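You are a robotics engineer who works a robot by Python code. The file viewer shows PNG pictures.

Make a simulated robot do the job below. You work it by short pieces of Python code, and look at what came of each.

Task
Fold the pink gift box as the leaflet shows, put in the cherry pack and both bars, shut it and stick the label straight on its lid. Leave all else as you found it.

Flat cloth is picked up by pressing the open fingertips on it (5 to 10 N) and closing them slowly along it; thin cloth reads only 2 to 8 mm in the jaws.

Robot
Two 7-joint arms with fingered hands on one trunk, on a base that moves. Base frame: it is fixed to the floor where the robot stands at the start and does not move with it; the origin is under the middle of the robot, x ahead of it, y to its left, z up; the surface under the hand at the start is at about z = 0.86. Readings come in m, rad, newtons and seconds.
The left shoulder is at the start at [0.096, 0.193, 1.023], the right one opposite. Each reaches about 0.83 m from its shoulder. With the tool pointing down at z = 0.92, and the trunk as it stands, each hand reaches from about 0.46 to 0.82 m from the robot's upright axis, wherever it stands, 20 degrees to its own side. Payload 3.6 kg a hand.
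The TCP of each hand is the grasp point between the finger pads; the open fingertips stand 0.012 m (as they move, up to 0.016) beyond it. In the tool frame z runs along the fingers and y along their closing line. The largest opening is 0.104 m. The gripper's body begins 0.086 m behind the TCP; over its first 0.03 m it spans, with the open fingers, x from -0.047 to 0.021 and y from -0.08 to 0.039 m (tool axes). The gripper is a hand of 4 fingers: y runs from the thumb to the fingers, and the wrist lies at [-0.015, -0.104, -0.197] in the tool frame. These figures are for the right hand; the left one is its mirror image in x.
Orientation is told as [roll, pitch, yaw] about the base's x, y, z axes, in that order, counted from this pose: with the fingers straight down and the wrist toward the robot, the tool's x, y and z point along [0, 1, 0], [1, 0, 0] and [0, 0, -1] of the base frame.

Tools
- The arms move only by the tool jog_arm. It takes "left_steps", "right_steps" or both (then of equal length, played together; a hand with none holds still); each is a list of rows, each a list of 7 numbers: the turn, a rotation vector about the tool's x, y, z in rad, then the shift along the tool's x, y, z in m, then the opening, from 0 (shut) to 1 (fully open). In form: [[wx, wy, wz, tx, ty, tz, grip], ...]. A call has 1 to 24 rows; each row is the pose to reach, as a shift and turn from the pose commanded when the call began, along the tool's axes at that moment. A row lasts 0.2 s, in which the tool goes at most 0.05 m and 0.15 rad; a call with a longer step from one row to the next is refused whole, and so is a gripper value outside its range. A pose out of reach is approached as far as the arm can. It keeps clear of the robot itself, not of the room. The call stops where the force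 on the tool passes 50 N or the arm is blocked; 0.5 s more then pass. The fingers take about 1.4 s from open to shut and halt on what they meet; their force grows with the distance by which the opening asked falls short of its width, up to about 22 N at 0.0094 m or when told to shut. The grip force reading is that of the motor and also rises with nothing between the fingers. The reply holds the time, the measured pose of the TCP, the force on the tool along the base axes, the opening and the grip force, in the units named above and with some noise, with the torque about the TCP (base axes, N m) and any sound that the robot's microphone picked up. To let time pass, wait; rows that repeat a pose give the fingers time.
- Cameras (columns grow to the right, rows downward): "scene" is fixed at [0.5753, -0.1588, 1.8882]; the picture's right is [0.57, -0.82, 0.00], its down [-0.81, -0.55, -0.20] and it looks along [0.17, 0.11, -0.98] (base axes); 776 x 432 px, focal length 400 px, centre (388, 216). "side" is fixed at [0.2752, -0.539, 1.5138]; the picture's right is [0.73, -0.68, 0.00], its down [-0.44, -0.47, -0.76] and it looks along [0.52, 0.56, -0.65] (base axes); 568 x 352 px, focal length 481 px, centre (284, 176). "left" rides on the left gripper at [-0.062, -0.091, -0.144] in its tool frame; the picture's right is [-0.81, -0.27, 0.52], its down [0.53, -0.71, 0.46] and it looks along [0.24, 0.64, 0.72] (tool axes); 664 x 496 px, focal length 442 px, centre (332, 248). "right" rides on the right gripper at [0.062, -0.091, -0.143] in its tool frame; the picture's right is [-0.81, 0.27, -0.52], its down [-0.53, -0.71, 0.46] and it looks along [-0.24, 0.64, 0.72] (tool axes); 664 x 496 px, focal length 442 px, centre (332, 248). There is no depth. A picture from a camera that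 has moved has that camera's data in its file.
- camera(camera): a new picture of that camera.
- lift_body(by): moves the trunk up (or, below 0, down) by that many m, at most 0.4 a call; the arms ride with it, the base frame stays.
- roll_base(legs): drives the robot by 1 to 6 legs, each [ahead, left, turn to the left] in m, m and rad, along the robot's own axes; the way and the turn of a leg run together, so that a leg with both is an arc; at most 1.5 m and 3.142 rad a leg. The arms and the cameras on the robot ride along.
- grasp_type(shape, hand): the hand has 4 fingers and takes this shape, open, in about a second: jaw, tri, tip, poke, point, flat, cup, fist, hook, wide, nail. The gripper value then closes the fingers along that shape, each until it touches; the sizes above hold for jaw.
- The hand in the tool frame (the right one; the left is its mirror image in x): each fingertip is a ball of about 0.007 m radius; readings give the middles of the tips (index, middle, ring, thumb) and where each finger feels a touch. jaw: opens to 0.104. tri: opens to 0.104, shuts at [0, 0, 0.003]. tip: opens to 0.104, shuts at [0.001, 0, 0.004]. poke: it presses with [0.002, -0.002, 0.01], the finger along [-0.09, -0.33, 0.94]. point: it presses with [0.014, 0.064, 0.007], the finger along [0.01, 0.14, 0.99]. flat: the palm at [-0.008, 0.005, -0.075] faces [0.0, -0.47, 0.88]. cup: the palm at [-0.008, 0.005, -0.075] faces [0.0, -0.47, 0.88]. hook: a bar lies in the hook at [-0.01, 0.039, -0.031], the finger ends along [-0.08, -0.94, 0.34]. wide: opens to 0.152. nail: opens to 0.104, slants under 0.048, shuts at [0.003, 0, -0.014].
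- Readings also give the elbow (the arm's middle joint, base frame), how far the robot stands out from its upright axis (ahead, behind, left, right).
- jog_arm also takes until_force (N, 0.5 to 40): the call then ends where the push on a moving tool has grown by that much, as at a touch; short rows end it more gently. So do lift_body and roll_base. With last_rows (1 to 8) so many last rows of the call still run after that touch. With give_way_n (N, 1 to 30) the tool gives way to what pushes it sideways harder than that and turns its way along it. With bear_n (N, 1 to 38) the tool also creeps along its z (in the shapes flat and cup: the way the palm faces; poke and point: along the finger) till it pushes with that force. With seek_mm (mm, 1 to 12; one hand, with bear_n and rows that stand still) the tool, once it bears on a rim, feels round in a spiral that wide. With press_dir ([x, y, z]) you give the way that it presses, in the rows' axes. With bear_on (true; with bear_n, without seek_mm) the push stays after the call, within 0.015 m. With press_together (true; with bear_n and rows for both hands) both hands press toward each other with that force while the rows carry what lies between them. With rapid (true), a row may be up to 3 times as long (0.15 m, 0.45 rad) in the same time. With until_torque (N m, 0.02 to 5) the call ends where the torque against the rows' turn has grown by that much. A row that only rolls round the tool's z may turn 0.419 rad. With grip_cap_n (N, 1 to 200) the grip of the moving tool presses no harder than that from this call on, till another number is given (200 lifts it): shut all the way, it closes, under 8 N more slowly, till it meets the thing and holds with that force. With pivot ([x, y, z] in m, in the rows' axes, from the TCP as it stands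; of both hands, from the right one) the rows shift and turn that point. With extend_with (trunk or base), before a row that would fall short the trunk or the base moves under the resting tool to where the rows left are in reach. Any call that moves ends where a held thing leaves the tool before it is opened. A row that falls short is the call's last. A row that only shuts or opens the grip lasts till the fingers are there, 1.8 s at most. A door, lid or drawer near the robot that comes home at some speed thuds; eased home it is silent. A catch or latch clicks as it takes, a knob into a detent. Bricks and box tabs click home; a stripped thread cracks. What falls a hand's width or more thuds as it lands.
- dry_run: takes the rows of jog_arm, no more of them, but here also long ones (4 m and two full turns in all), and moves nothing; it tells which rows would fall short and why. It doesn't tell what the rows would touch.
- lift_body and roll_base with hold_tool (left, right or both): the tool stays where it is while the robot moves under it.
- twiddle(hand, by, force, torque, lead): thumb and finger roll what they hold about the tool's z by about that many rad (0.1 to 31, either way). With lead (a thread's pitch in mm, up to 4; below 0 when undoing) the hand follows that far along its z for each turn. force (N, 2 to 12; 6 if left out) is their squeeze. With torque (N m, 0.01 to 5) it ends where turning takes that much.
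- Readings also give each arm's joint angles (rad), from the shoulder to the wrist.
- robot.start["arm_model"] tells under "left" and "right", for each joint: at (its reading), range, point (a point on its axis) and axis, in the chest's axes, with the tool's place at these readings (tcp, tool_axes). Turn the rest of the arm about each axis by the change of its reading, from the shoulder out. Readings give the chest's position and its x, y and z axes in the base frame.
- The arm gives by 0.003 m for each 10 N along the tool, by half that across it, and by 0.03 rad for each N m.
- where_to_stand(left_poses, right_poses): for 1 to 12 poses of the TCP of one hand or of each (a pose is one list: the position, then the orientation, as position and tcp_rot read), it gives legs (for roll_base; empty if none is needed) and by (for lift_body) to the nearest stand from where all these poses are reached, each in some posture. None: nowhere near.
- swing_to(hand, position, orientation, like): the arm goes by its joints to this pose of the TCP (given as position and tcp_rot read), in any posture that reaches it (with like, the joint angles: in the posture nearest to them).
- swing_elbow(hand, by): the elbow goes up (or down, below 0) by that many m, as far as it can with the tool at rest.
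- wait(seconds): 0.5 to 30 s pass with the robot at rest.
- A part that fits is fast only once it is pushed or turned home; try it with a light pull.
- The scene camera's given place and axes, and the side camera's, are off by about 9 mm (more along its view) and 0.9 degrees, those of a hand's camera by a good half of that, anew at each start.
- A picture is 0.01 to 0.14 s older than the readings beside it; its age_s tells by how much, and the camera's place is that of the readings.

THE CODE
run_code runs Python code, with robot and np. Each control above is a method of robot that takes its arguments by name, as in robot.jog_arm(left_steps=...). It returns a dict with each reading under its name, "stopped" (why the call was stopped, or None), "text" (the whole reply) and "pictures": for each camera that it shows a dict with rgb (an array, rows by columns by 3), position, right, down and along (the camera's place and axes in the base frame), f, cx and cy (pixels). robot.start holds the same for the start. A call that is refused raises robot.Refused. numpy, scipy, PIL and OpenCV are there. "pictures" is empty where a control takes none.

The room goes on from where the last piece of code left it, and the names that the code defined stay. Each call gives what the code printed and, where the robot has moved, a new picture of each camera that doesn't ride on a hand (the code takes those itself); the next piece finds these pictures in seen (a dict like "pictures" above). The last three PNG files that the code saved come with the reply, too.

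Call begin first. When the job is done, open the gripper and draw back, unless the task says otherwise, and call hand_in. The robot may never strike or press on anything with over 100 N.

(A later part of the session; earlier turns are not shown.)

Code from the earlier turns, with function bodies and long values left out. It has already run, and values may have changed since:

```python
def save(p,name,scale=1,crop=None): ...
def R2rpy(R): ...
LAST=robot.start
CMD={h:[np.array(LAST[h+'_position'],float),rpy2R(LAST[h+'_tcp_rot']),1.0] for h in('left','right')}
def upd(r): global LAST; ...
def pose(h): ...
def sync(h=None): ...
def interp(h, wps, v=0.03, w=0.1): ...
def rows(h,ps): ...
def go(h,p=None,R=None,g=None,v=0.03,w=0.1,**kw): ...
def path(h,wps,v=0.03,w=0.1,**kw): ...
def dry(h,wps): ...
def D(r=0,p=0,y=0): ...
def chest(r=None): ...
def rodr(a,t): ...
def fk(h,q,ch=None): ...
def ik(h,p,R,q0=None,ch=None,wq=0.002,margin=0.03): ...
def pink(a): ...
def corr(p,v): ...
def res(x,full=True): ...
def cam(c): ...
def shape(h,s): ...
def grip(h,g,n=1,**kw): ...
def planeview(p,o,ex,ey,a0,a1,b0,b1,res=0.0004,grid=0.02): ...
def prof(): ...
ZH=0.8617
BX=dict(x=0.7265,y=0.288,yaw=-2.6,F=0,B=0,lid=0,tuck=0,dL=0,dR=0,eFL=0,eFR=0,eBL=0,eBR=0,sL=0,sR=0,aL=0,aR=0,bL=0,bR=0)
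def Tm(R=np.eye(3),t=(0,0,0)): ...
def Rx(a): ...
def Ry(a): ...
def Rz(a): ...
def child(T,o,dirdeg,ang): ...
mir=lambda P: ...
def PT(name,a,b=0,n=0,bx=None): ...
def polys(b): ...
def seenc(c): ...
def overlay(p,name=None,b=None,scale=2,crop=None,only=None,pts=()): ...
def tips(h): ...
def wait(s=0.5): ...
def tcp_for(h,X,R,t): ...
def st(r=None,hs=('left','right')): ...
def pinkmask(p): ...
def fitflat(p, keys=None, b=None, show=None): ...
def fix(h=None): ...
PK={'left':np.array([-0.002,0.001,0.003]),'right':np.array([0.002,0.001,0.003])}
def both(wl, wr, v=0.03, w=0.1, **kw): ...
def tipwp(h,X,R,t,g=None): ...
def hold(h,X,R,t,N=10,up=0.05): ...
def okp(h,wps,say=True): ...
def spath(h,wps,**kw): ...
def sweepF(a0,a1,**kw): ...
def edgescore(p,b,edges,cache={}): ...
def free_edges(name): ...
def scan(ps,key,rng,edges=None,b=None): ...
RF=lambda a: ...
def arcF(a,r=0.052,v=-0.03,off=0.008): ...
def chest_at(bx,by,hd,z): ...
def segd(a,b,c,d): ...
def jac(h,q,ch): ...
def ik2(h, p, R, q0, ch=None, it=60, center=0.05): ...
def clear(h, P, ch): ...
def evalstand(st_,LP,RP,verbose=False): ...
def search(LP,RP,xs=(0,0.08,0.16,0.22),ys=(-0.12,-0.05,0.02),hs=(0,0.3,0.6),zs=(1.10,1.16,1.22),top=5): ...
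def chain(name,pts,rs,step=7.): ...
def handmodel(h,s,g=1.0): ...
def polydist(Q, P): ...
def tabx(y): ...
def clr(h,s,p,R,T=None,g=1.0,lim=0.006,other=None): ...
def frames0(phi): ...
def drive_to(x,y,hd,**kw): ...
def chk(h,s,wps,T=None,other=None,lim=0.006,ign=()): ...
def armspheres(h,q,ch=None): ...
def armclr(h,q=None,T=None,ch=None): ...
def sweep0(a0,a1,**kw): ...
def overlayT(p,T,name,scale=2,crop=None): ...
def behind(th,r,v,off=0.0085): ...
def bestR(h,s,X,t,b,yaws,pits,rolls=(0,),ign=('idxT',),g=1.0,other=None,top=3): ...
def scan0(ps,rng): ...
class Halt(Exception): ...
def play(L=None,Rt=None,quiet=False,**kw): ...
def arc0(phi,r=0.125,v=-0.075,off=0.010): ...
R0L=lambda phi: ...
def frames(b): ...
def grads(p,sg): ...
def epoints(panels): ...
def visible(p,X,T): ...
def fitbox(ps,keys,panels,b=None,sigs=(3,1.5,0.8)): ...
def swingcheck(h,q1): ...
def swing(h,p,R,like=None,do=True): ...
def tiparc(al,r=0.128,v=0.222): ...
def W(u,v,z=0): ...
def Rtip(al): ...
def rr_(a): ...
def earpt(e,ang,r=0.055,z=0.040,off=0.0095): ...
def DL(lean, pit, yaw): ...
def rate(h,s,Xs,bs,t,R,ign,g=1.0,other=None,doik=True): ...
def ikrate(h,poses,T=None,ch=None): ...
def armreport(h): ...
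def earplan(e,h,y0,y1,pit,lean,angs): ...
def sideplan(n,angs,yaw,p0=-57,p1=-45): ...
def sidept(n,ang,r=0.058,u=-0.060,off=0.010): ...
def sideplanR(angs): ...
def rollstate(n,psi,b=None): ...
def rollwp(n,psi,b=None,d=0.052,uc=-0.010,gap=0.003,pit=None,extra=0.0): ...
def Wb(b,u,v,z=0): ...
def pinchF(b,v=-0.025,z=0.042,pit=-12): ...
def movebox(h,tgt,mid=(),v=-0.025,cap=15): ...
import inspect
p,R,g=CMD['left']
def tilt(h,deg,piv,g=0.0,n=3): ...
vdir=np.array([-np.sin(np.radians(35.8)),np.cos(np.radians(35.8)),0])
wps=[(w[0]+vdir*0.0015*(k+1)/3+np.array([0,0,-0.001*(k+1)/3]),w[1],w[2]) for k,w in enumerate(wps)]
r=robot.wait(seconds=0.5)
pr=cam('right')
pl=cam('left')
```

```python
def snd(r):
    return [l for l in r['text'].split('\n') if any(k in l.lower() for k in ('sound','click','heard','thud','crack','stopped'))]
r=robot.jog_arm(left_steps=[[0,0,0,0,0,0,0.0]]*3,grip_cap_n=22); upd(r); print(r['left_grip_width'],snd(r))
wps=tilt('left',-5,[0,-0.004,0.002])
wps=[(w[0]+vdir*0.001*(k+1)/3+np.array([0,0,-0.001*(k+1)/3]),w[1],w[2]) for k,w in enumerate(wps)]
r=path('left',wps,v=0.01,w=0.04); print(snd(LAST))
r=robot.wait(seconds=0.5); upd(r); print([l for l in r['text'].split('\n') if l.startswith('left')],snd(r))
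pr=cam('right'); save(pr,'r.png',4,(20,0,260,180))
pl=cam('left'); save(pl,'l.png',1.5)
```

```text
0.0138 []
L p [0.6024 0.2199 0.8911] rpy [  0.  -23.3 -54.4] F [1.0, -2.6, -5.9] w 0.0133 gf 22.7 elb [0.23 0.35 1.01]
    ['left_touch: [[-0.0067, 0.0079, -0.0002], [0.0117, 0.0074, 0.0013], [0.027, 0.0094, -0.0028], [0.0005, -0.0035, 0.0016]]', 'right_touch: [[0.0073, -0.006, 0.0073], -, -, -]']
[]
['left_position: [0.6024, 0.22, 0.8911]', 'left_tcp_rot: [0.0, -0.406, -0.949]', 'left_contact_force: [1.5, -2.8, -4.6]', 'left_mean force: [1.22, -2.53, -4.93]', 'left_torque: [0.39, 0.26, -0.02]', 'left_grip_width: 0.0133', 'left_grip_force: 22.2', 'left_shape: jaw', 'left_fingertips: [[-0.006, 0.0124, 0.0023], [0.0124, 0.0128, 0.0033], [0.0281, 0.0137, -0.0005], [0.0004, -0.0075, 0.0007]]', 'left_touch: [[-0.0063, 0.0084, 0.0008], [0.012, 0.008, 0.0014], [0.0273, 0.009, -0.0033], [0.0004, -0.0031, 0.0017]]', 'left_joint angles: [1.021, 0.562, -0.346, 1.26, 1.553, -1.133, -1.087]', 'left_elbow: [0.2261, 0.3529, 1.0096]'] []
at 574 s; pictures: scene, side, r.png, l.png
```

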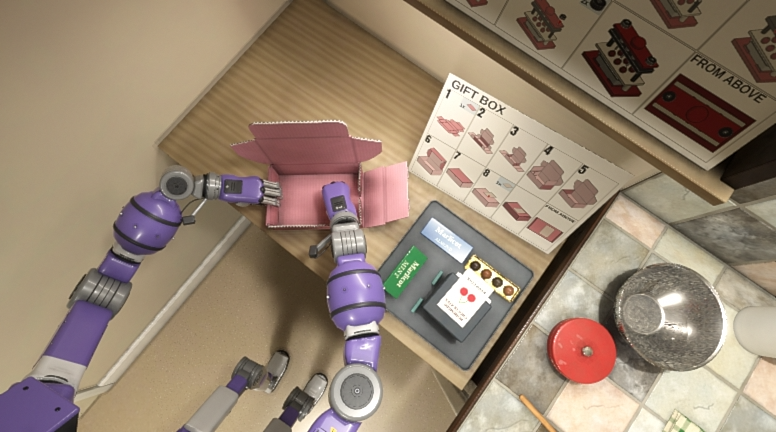

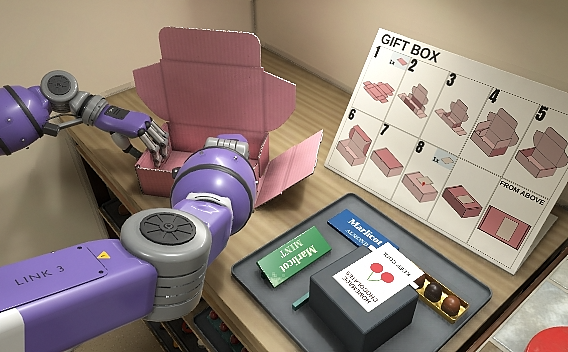

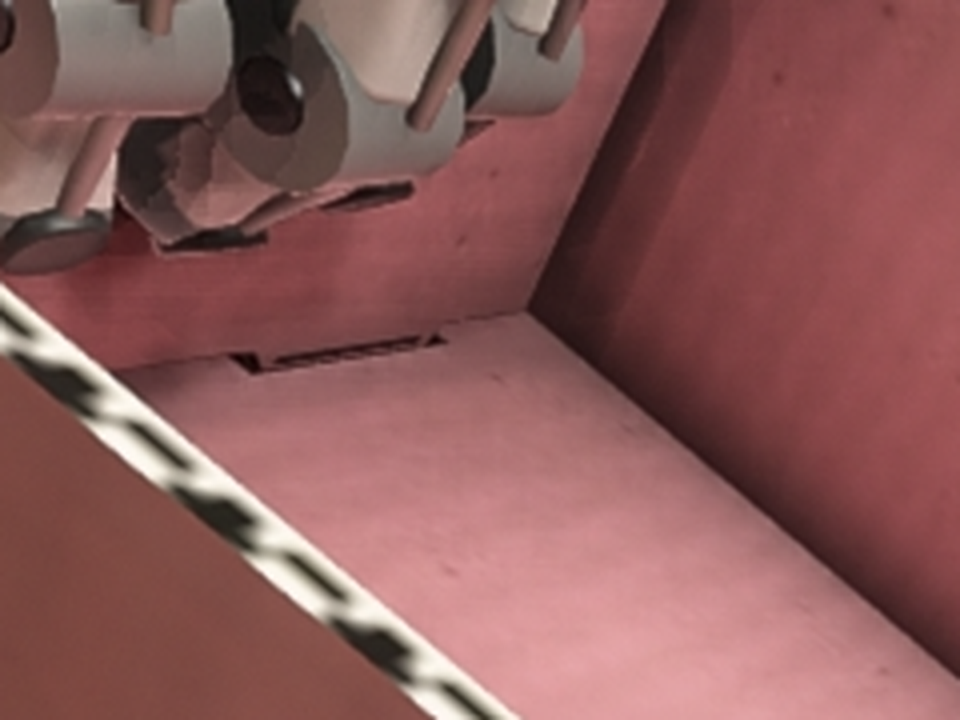

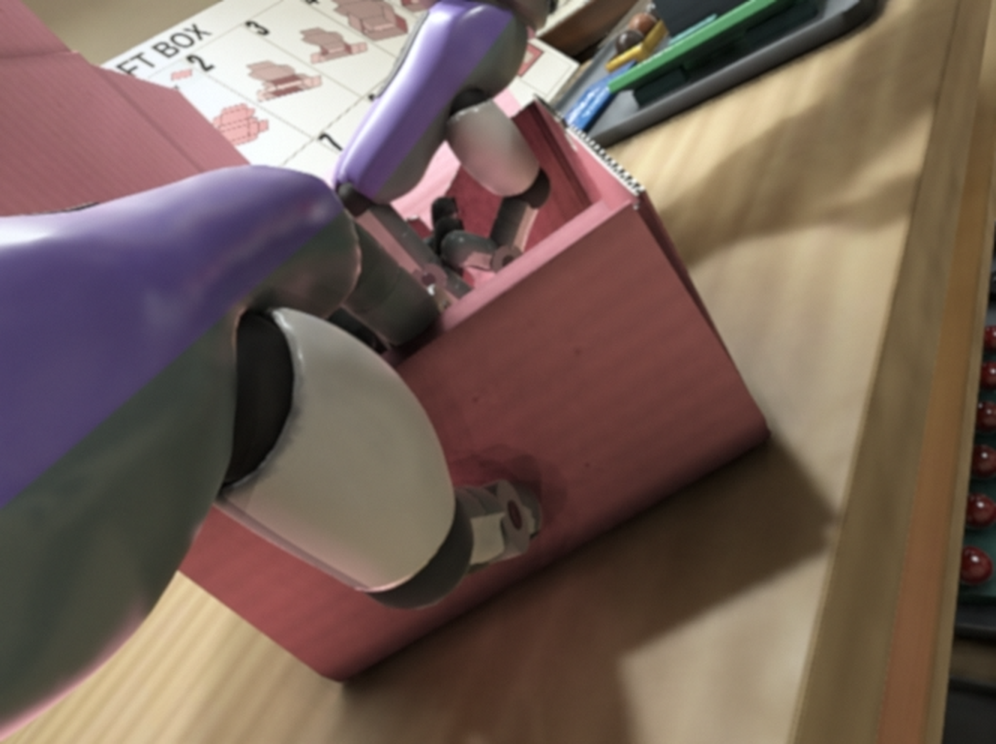

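```python
for it in range(2):
    wps=tilt('left',6,[0,-0.003,0.002])
    wps=[(w[0]+np.array([0,0,-0.0015*(k+1)/3]),w[1],w[2]) for k,w in enumerate(wps)]
    r=path('left',wps,v=0.01,w=0.04); print(snd(LAST))
r=robot.wait(seconds=0.5); upd(r); print([l for l in r['text'].split('\n') if l.startswith('left')],snd(r))
pr=cam('right'); save(pr,'r.png',4,(20,0,260,180))
pl=cam('left'); save(pl,'l.png',1.5)
```

```text
L p [0.6024 0.2203 0.8909] rpy [  0.4 -18.  -54.8] F [-0.5, -0.7, -0.1] w 0.0129 gf 22.3 elb [0.23 0.35 1.02]
    ['left_touch: [[-0.0055, 0.0091, 0.0026], [0.0123, 0.0081, 0.0009], [0.0265, 0.0083, -0.0025], [-0.0007, -0.0031, 0.0021]]', 'right_touch: [[0.0077, -0.0065, 0.0071], -, -, -]']
[]
L p [0.6025 0.2202 0.8906] rpy [  0.3 -12.2 -54.7] F [-1.1, 0.1, 3.8] w 0.0131 gf 21.5 elb [0.25 0.35 1.03]
    ['left_touch: [[-0.0057, 0.0074, 0.0017], [0.011, 0.0079, 0.0019], [0.0276, 0.0081, -0.002], [-0.0008, -0.0024, 0.0014]]', 'right_touch: [[0.006, -0.0072, 0.009], -, -, -]', 'heard: click, click']
['heard: click, click']
['left_position: [0.6025, 0.2202, 0.8907]', 'left_tcp_rot: [0.006, -0.213, -0.955]', 'left_contact_force: [-0.2, -0.4, 2.4]', 'left_mean force: [-0.67, -1.12, 3.4]', 'left_torque: [-0.01, -0.04, -0.07]', 'left_grip_width: 0.0131', 'left_grip_force: 22.3', 'left_shape: jaw', 'left_fingertips: [[-0.006, 0.0124, 0.0023], [0.0122, 0.0121, 0.0026], [0.0281, 0.0137, -0.0005], [0.0, -0.0075, 0.0001]]', 'left_touch: [[-0.0059, 0.0085, 0.0024], [0.0124, 0.0079, 0.002], [0.0271, 0.0078, -0.0023], [-0.0008, -0.0014, 0.0012]]', 'left_joint angles: [1.121, 0.572, -0.464, 1.281, 1.391, -1.196, -0.916]', 'left_elbow: [0.2489, 0.3544, 1.0273]'] []
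at 576 s; pictures: scene, side, r.png, l.png
```

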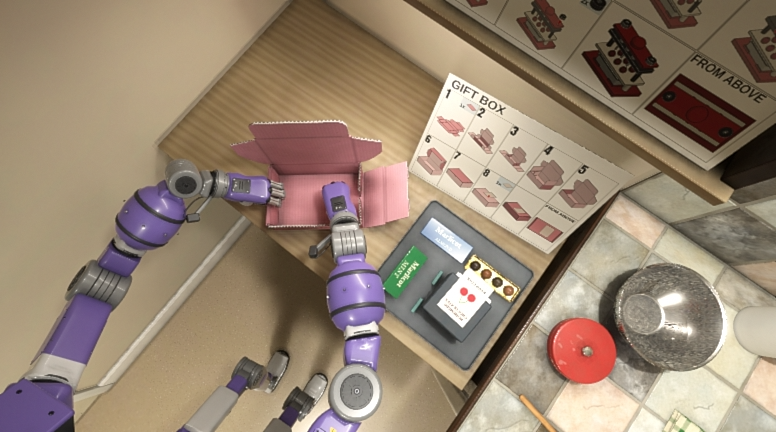

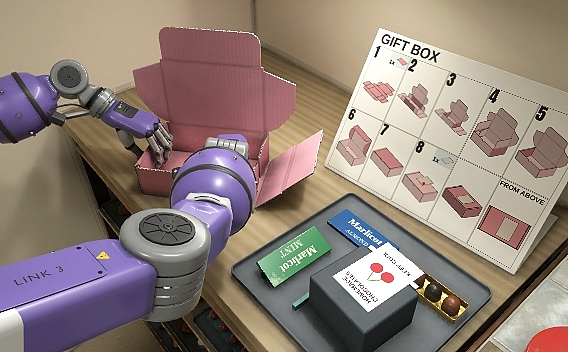

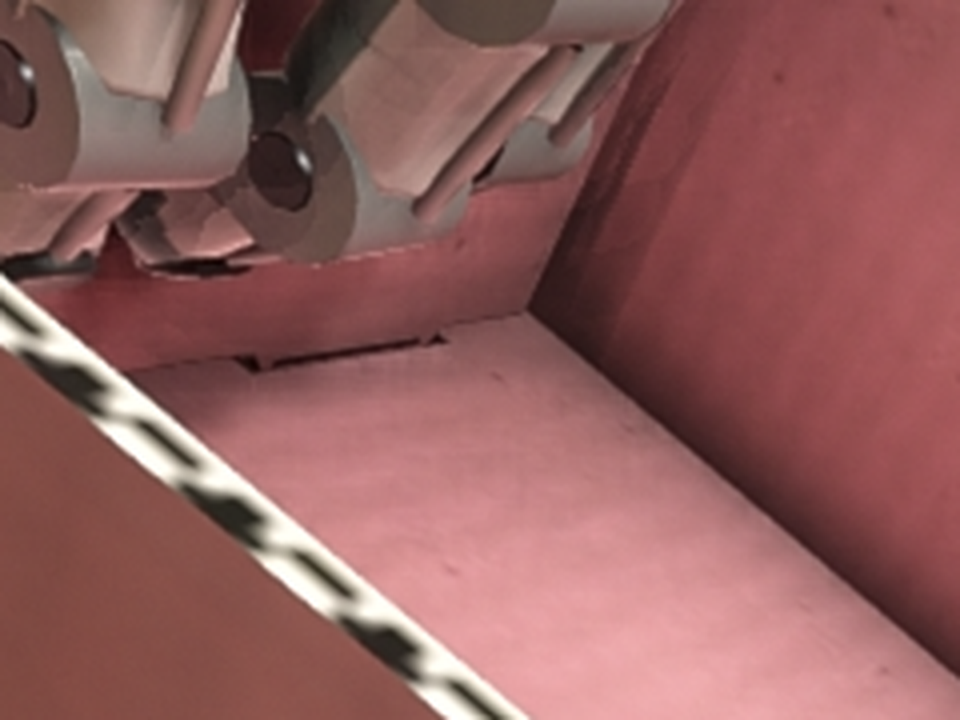

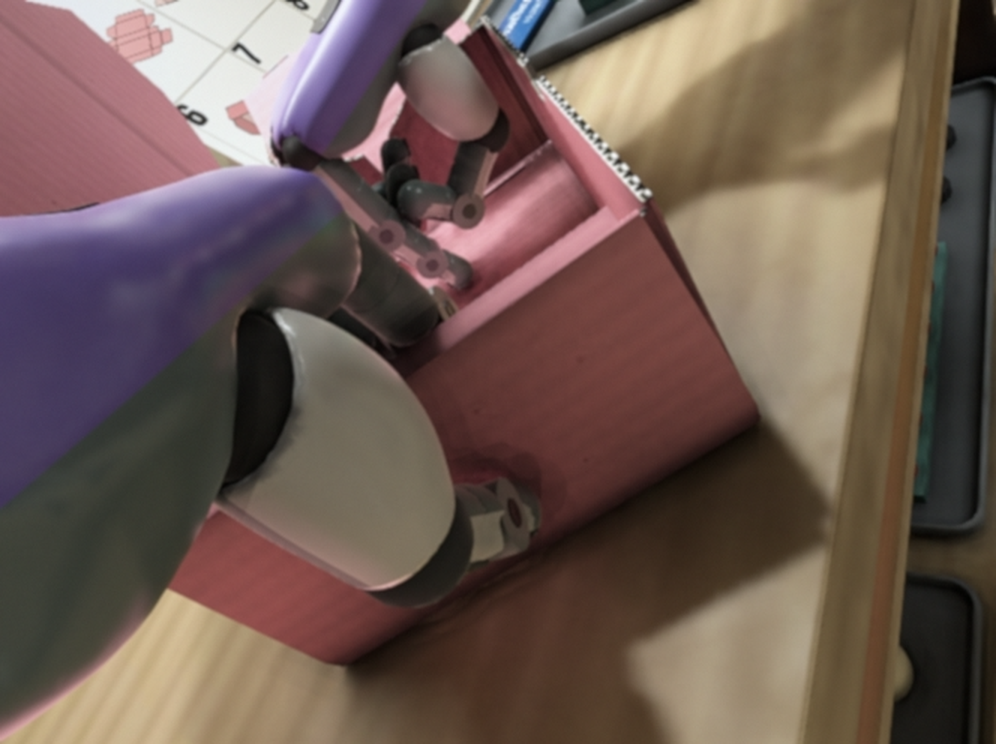

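```python
wps=tilt('left',5,[0,-0.003,0.002])
r=path('left',wps,v=0.01,w=0.04); print(snd(LAST))
grip('left',0.35,2); print(snd(LAST))
fix('left')
pr=cam('right'); save(pr,'r.png',3,(0,0,320,240))
pl=cam('left'); save(pl,'l.png',1.5)
```

```text
L p [0.6029 0.2198 0.8907] rpy [  0.3  -7.3 -54.5] F [-2.0, -0.5, 4.2] w 0.0137 gf 21.9 elb [0.25 0.35 1.03]
    ['left_touch: [[-0.0061, 0.0078, 0.0021], [0.0122, 0.0073, 0.0022], [0.0265, 0.0082, -0.0018], [-0.0015, -0.0026, 0.002]]', 'right_touch: [[0.0069, -0.0063, 0.0079], -, -, -]']
[]
L p [0.6031 0.22   0.8911] rpy [  0.2  -7.1 -54.4] F [0.6, 0.2, 0.2] w 0.0359 gf 0.1 elb [0.25 0.35 1.03]
    ['left_mean force: [0.06, -0.54, 0.36]', 'right_mean force: [-0.84, 0.61, 11.65]', 'right_touch: [[0.007, -0.007, 0.0076], -, -, -]', 'heard: click, click']
['heard: click, click']
at 580 s; pictures: scene, side, r.png, l.png
```

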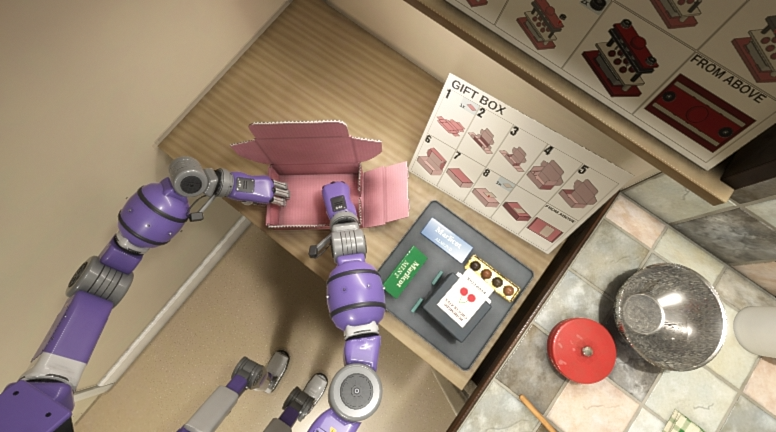

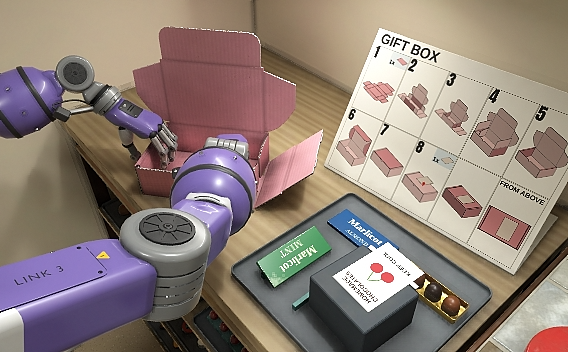

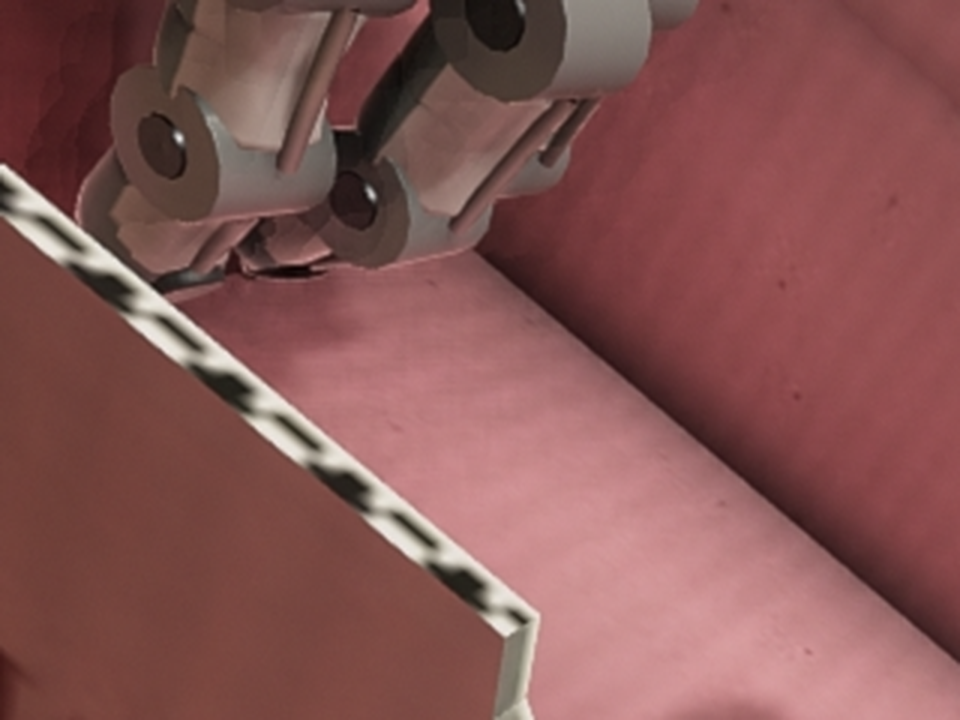

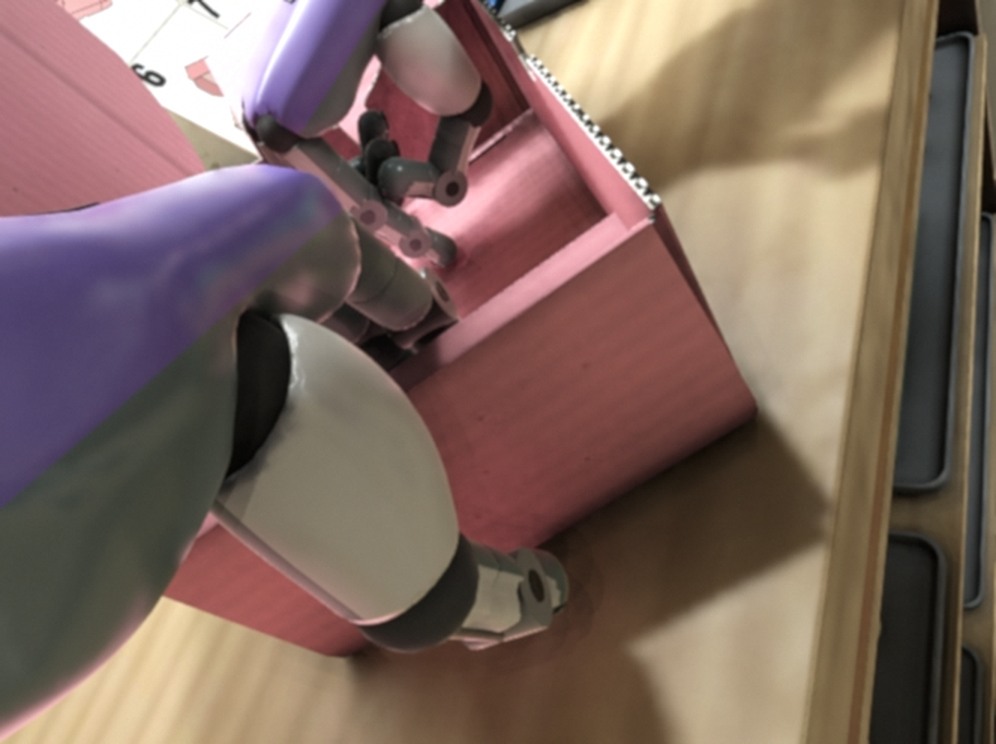

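```python
p,R,g=CMD['left']
spath('left',[(p+np.array([0,0,0.10]),R,0.35)],v=0.025); print(snd(LAST))
pr=cam('right'); save(pr,'r.png',3,(0,0,320,240))
pl=cam('left'); save(pl,'l.png',1.5)
```

```text
L p [0.6033 0.2195 0.9886] rpy [  0.2  -7.2 -54.3] F [0.2, 0.2, -0.5] w 0.0359 gf 0.1 elb [0.27 0.37 1.07]
    ['right_touch: [[0.007, -0.007, 0.0072], -, -, -]']
[]
at 582 s; pictures: scene, side, r.png, l.png
```

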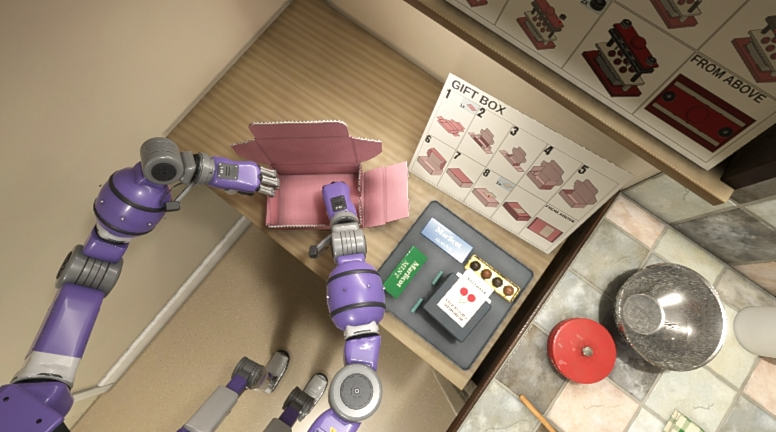

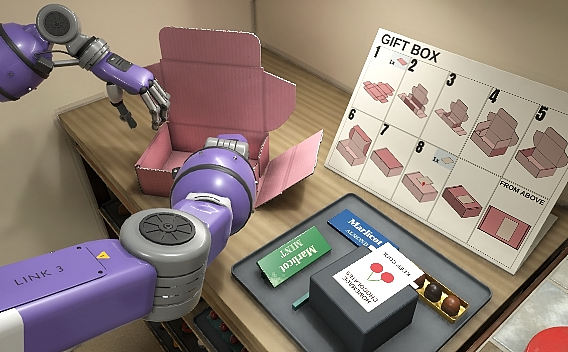

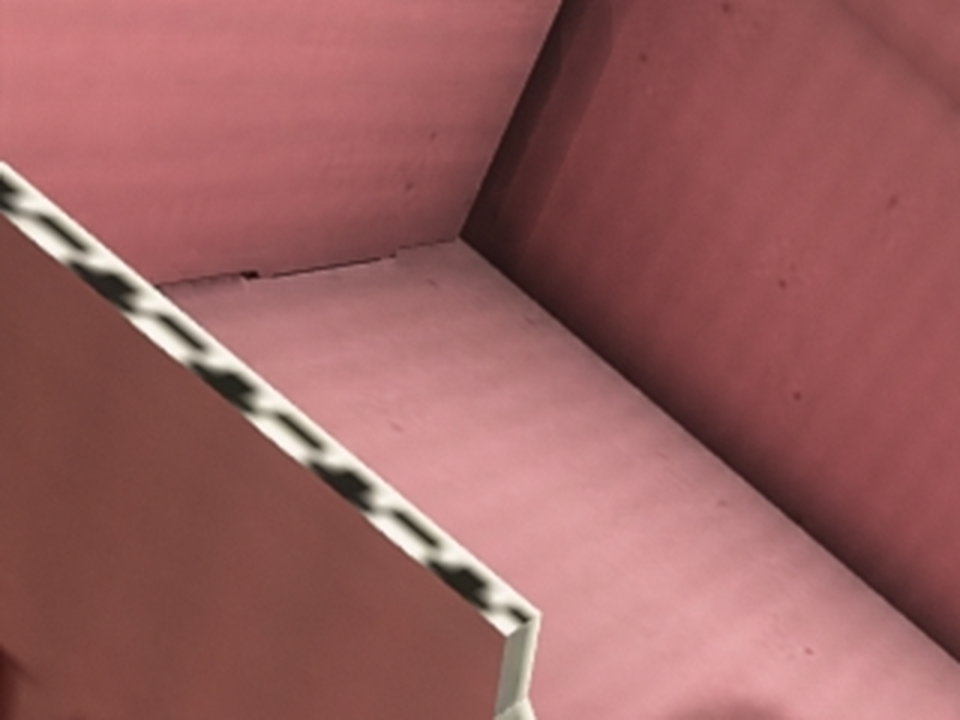

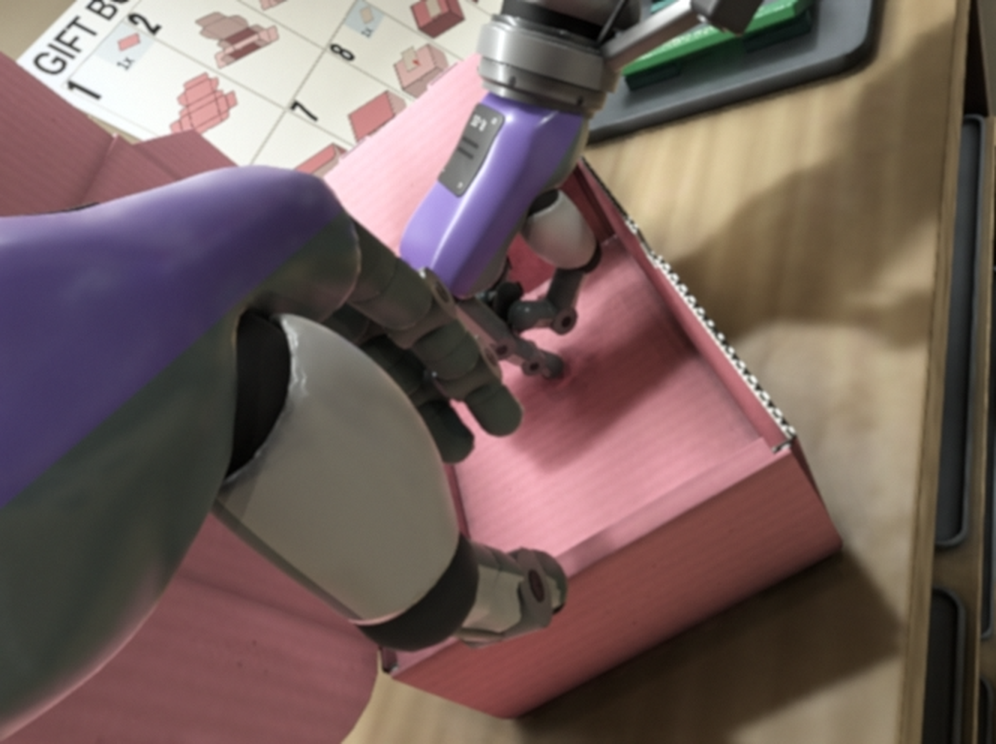

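```python
p,R,g=CMD['right']; print(p)
go('right',p+np.array([0,0,0.02]),R,0.0,v=0.01); fix('right')
p,R,g=CMD['right']
spath('right',[(p+np.array([-0.01,-0.01,0.11]),R,0.0)],v=0.03)
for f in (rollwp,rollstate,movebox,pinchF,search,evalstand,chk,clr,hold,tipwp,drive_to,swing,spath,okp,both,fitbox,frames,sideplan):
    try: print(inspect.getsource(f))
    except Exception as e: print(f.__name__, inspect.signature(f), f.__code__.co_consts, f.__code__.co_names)
```

```text
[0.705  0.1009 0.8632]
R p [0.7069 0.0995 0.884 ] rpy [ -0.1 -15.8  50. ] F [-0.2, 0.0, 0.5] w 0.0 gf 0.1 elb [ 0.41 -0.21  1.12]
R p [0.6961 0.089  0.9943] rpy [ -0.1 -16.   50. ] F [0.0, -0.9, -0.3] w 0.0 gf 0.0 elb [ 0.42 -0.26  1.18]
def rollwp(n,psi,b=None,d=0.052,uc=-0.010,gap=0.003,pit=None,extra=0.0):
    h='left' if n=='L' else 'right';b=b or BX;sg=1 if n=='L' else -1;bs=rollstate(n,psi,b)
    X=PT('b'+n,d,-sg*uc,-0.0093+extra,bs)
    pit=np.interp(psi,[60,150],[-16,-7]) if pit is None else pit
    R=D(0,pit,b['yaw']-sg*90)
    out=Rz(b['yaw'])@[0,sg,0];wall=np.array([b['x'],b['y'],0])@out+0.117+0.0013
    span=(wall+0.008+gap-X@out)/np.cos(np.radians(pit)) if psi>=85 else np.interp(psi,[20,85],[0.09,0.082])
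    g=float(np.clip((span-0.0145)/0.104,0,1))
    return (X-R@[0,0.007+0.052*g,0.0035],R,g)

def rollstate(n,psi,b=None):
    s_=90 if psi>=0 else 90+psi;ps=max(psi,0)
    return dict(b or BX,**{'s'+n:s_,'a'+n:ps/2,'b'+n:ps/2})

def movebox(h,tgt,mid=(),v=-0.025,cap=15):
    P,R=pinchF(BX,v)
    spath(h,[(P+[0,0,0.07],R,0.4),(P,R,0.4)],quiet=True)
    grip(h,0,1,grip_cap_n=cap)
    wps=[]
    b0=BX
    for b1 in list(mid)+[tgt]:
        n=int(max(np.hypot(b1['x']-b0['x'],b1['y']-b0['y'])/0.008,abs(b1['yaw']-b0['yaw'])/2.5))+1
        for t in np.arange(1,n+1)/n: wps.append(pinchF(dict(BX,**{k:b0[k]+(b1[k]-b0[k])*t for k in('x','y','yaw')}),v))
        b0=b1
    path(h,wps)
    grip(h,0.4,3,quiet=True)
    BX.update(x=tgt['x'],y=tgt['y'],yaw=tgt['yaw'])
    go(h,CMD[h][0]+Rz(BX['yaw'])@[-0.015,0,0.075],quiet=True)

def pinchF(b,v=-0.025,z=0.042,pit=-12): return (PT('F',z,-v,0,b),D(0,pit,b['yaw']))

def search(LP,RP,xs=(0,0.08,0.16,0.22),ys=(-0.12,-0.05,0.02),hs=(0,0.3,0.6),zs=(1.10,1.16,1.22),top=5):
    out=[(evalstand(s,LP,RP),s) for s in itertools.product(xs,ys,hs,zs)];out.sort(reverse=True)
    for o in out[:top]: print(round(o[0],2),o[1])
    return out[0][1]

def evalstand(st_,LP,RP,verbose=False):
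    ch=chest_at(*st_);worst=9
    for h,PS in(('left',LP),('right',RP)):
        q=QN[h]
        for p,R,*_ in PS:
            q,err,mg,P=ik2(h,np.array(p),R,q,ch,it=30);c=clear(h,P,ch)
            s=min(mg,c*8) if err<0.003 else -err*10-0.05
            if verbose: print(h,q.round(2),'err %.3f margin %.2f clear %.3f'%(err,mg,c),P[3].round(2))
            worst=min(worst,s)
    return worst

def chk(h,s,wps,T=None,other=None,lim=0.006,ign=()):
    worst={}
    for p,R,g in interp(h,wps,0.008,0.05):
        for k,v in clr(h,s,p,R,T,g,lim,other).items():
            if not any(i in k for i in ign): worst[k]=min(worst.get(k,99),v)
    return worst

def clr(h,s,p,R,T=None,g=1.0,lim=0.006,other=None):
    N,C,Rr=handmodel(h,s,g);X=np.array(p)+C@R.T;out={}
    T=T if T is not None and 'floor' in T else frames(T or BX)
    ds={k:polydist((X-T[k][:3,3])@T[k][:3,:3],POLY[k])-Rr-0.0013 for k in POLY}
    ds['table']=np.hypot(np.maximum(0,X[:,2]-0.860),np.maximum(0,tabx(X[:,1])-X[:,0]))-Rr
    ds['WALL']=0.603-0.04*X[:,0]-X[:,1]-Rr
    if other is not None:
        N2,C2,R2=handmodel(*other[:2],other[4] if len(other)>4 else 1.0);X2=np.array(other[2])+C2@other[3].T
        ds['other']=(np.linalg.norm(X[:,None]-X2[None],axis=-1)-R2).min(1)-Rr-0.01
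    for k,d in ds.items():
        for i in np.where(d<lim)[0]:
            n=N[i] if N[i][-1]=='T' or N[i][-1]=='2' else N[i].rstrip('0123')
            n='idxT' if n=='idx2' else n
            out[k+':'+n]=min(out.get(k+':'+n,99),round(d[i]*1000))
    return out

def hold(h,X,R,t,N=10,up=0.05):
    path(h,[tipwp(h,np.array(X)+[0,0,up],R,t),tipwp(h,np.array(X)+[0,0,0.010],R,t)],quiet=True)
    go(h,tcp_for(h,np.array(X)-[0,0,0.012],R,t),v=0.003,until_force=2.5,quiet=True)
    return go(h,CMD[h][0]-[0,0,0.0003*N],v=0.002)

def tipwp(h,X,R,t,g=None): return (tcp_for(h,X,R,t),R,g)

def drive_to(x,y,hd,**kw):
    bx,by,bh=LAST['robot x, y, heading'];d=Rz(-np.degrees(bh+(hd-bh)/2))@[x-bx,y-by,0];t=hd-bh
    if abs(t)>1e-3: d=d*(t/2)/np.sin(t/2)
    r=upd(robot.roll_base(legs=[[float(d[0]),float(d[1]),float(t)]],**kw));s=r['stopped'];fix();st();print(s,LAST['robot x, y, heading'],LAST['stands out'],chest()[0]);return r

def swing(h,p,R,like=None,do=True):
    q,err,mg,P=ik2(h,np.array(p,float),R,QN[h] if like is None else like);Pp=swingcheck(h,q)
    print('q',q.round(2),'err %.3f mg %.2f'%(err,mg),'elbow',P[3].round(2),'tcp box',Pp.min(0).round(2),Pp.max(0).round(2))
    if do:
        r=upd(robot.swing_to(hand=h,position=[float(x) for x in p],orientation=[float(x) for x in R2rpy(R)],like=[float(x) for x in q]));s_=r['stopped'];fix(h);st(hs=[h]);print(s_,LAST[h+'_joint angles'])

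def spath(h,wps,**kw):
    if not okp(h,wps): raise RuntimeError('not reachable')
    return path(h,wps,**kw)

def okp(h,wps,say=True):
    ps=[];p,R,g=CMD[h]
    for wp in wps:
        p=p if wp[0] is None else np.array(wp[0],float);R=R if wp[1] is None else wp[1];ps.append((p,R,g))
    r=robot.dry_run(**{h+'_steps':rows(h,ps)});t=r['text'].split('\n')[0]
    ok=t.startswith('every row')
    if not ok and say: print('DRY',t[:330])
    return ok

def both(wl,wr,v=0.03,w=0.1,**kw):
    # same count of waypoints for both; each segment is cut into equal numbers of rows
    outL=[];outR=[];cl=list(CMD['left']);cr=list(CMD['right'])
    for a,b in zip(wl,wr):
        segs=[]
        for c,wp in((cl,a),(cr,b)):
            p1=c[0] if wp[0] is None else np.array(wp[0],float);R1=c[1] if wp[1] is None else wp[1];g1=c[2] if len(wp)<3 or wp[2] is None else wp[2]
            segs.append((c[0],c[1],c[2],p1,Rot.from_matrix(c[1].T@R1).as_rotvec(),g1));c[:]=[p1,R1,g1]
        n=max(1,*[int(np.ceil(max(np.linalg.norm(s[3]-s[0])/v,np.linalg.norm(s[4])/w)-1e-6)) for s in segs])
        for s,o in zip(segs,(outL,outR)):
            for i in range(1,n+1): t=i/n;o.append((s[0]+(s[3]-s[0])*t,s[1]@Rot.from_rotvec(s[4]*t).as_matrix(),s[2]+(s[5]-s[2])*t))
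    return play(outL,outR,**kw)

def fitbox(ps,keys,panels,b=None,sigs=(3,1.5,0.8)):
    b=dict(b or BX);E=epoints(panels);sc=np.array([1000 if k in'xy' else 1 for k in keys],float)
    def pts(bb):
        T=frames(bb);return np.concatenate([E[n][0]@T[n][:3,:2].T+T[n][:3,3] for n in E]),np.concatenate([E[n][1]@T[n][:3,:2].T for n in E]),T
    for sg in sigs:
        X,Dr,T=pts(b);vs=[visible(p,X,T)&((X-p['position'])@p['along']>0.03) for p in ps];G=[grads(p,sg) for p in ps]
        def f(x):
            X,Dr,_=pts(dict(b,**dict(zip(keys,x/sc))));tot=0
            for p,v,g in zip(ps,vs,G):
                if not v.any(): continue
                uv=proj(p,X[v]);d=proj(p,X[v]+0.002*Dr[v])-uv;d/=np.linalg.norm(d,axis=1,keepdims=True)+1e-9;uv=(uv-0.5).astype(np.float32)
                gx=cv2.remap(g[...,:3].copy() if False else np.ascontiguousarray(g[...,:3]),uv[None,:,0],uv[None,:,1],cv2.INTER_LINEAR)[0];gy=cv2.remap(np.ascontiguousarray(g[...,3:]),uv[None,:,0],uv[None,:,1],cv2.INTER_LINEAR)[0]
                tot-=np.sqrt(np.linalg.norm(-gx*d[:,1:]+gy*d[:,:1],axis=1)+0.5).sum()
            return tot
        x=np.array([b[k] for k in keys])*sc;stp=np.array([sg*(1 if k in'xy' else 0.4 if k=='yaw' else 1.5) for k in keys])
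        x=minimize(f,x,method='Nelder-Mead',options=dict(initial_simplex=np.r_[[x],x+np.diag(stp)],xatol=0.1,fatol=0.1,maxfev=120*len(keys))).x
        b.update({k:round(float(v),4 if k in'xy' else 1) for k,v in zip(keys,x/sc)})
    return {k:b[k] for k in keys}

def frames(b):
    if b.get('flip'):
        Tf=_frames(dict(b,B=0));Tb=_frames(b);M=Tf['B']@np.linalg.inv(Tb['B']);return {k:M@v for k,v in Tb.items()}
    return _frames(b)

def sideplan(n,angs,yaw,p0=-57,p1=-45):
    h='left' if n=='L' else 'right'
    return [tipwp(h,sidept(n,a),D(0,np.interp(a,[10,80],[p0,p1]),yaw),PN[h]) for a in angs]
at 585 s; pictures: scene, side
```

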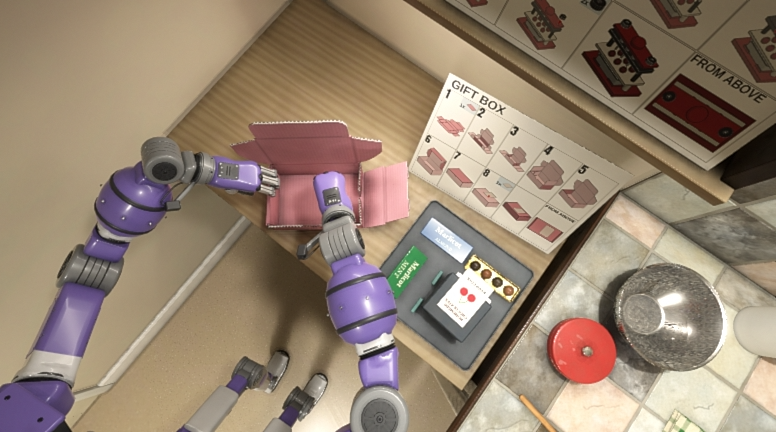

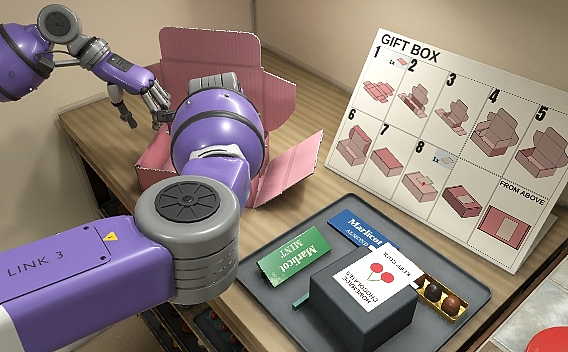

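```python
BX.update(x=0.6746,y=0.1337,sL=90,aL=90,bL=90)
ps=[seenc('scene'),seenc('side'),cam('left'),cam('right')]
res=fitbox(ps,['x','y','yaw','F','B','lid','sR'],['tuck','dL','dR','F','bR','sL','sR','floor','lid'])
print(res); BX.update(res)
overlay(ps[0],'a.png',scale=4,crop=(220,100,430,250)); overlay(ps[2],'b.png',scale=1.5); overlay(ps[3],'c.png',scale=1.5)
```

```text
{'x': 0.6758, 'y': 0.1313, 'yaw': 36.5, 'F': 88.9, 'B': 87.8, 'lid': -0.7, 'sR': 42.9}
at 585 s; pictures: a.png, b.png, c.png
```

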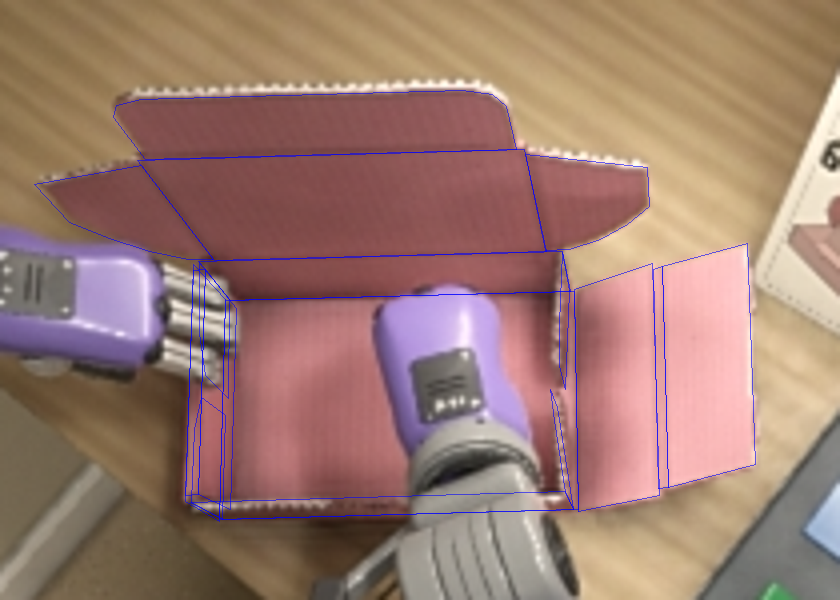

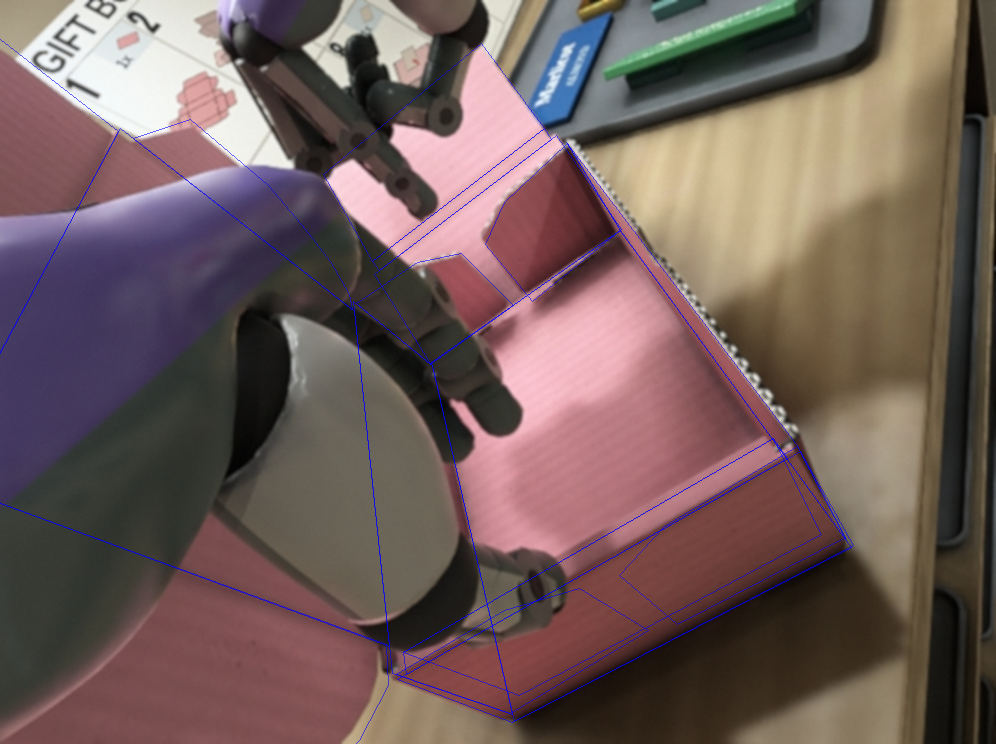

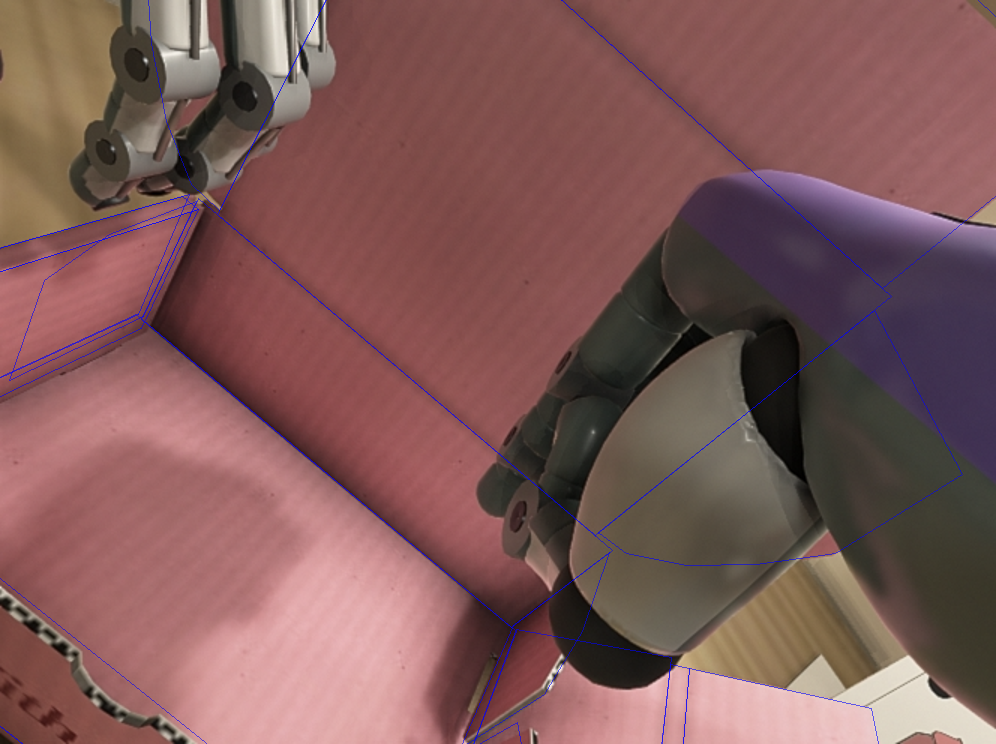

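```python
import time
t0=time.time()
def Wb_(b,u,v,z=0): return np.array([b['x'],b['y'],ZH])+Rz(b['yaw'])@[u,v,z]
cur=(0.025,-0.021,0.106,1.224)
for bx,by,yaw in [(0.68,0.14,-30),(0.68,0.14,-20),(0.68,0.14,-38),(0.68,0.08,-30),(0.68,0.18,-30)]:
    b=dict(BX,x=bx,y=by,yaw=yaw)
    RP=[rollwp('R',ps,b) for ps in (-55,-20,20,90,150,180)]+[rollwp('R',180,b,pit=-22)]
    LP=[tipwp('left',Wb_(b,0.004,0.04,0.008),D(0,-16,yaw-14),PK['left'])]
    print(bx,by,yaw,[ (round(evalstand(s,LP,RP),2)) for s in [cur,(0.025,0.06,0.106,1.224),(0.025,0.12,0.0,1.224),(0.025,-0.021,0.3,1.224),(0.06,0.06,0.25,1.224),(0.08,-0.021,0.4,1.224),(0.0,0.12,0.1,1.224)]],time.time()-t0)
```

```text
0.68 0.14 -30 [np.float64(-0.01), np.float64(0.28), np.float64(0.67), np.float64(-0.26), np.float64(0.42), np.float64(0.21), np.float64(0.21)] 0.698249101638794
0.68 0.14 -20 [np.float64(0.1), np.float64(0.45), np.float64(0.52), np.float64(0.23), np.float64(0.36), np.float64(0.31), np.float64(0.51)] 1.3948523998260498
0.68 0.14 -38 [np.float64(-0.16), np.float64(0.21), np.float64(0.5), np.float64(-0.52), np.float64(0.22), np.float64(-0.1), np.float64(-0.22)] 2.038465738296509
0.68 0.08 -30 [np.float64(0.12), np.float64(0.27), np.float64(0.34), np.float64(-0.13), np.float64(0.34), np.float64(0.25), np.float64(0.1)] 2.5593771934509277
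0.68 0.18 -30 [np.float64(0.12), np.float64(0.41), np.float64(0.69), np.float64(-0.36), np.float64(0.37), np.float64(0.19), np.float64(0.22)] 3.20969820022583
at 585 s; pictures: none, as the robot has not moved
```

```python
seq=[dict(BX,x=0.676+0.004*t,y=0.131+0.03*t,yaw=36.5+(-38-36.5)*t) for t in np.linspace(0,1,6)]
for v in (0.03,-0.03):
  for s in [cur,(0.025,0.05,0.05,1.224),(0.025,0.12,0.0,1.224)]:
    print(v,s,'L',[round(evalstand(s,[pinchF(b,v)],[]),2) for b in seq],'R',[round(evalstand(s,[],[pinchF(b,v)]),2) for b in seq])
# swept outline
for b in seq:
    P=np.concatenate(list(polys(b).values())); fl=polys(b)['floor']
    print(round(b['yaw']),P.min(0).round(3),P.max(0).round(3),'floor edge',(fl[:,0]-tabx(fl[:,1])).min().round(3), polys(b)['bR'][1:3].round(3).tolist())
```

```text
0.03 (0.025, -0.021, 0.106, 1.224) L [np.float64(0.29), np.float64(0.47), np.float64(0.69), np.float64(0.77), np.float64(0.95), np.float64(0.93)] R [np.float64(0.57), np.float64(0.44), np.float64(0.28), np.float64(0.08), np.float64(-1.29), np.float64(-3.64)]
0.03 (0.025, 0.05, 0.05, 1.224) L [np.float64(0.23), np.float64(0.39), np.float64(0.59), np.float64(0.71), np.float64(0.84), np.float64(0.93)] R [np.float64(0.67), np.float64(0.55), np.float64(0.4), np.float64(0.23), np.float64(0.02), np.float64(-3.13)]
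0.03 (0.025, 0.12, 0.0, 1.224) L [np.float64(0.19), np.float64(0.33), np.float64(0.51), np.float64(0.71), np.float64(0.71), np.float64(0.62)] R [np.float64(0.76), np.float64(0.66), np.float64(0.52), np.float64(0.35), np.float64(0.17), np.float64(-0.64)]
-0.03 (0.025, -0.021, 0.106, 1.224) L [np.float64(0.35), np.float64(0.47), np.float64(0.63), np.float64(0.72), np.float64(0.79), np.float64(0.96)] R [np.float64(0.64), np.float64(0.56), np.float64(0.42), np.float64(0.26), np.float64(0.06), np.float64(-2.43)]
-0.03 (0.025, 0.05, 0.05, 1.224) L [np.float64(0.26), np.float64(0.41), np.float64(0.55), np.float64(0.71), np.float64(0.73), np.float64(0.86)] R [np.float64(0.73), np.float64(0.66), np.float64(0.54), np.float64(0.38), np.float64(0.2), np.float64(-0.12)]
-0.03 (0.025, 0.12, 0.0, 1.224) L [np.float64(0.14), np.float64(0.32), np.float64(0.49), np.float64(0.65), np.float64(0.73), np.float64(0.69)] R [np.float64(0.8), np.float64(0.75), np.float64(0.64), np.float64(0.47), np.float64(0.31), np.float64(0.14)]
36 [ 0.546 -0.093  0.862] [0.867 0.317 1.148] floor edge 0.016 [[0.757, -0.093, 0.965], [0.867, -0.012, 0.965]]
22 [ 0.564 -0.101  0.862] [0.825 0.326 1.148] floor edge 0.032 [[0.697, -0.101, 0.965], [0.825, -0.05, 0.965]]
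7 [ 0.589 -0.092  0.862] [0.78  0.322 1.148] floor edge 0.056 [[0.636, -0.092, 0.965], [0.772, -0.076, 0.965]]
-8 [ 0.578 -0.087  0.862] [0.785 0.306 1.148] floor edge 0.064 [[0.578, -0.067, 0.965], [0.714, -0.087, 0.965]]
-23 [ 0.527 -0.082  0.862] [0.823 0.292 1.148] floor edge 0.039 [[0.527, -0.028, 0.965], [0.653, -0.082, 0.965]]
-38 [ 0.485 -0.061  0.862] [0.85  0.3   1.148] floor edge 0.022 [[0.485, 0.023, 0.965], [0.593, -0.061, 0.965]]
at 585 s; pictures: none, as the robot has not moved
```

```python
wr=[(np.array([0.64,0.03,1.05]),D(0,-16,50),0),(np.array([0.56,-0.20,1.08]),D(0,-16,30),0)]
print(chk('right','poke',wr))
spath('right',wr,v=0.04)
shape('right','jaw')
P,R=pinchF(BX,0.03)
wl=[(np.array([0.57,0.19,1.02]),D(0,-12,-30),0.4),(P+[0,0,0.075],R,0.4)]
print(chk('left','jaw',wl,other=('right','jaw',*CMD['right'][:2])), okp('left',wl+[(P,R,0.4)]))
spath('left',wl,v=0.03,w=0.12)
print(LAST['left_joint angles'],LAST['right_joint angles'])
print(chk('left','jaw',[(P,R,0.4)]))
```

```text
{}
R p [ 0.5579 -0.1982  1.0787] rpy [ -0.1 -16.6  29.9] F [0.4, 0.3, -0.3] w 0.0 gf 0.1 elb [ 0.23 -0.5   1.22]
{} True
L p [0.5968 0.1097 0.9758] rpy [  0.2 -11.9  36.6] F [0.6, -0.3, 0.3] w 0.0424 gf 0.1 elb [0.3  0.23 1.01]
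[1.211, 0.138, -0.789, 1.731, -0.178, -1.918, 1.105] [1.998, 1.384, -1.496, 2.175, 1.187, -0.791, 0.546]
{}
at 592 s; pictures: scene, side
```

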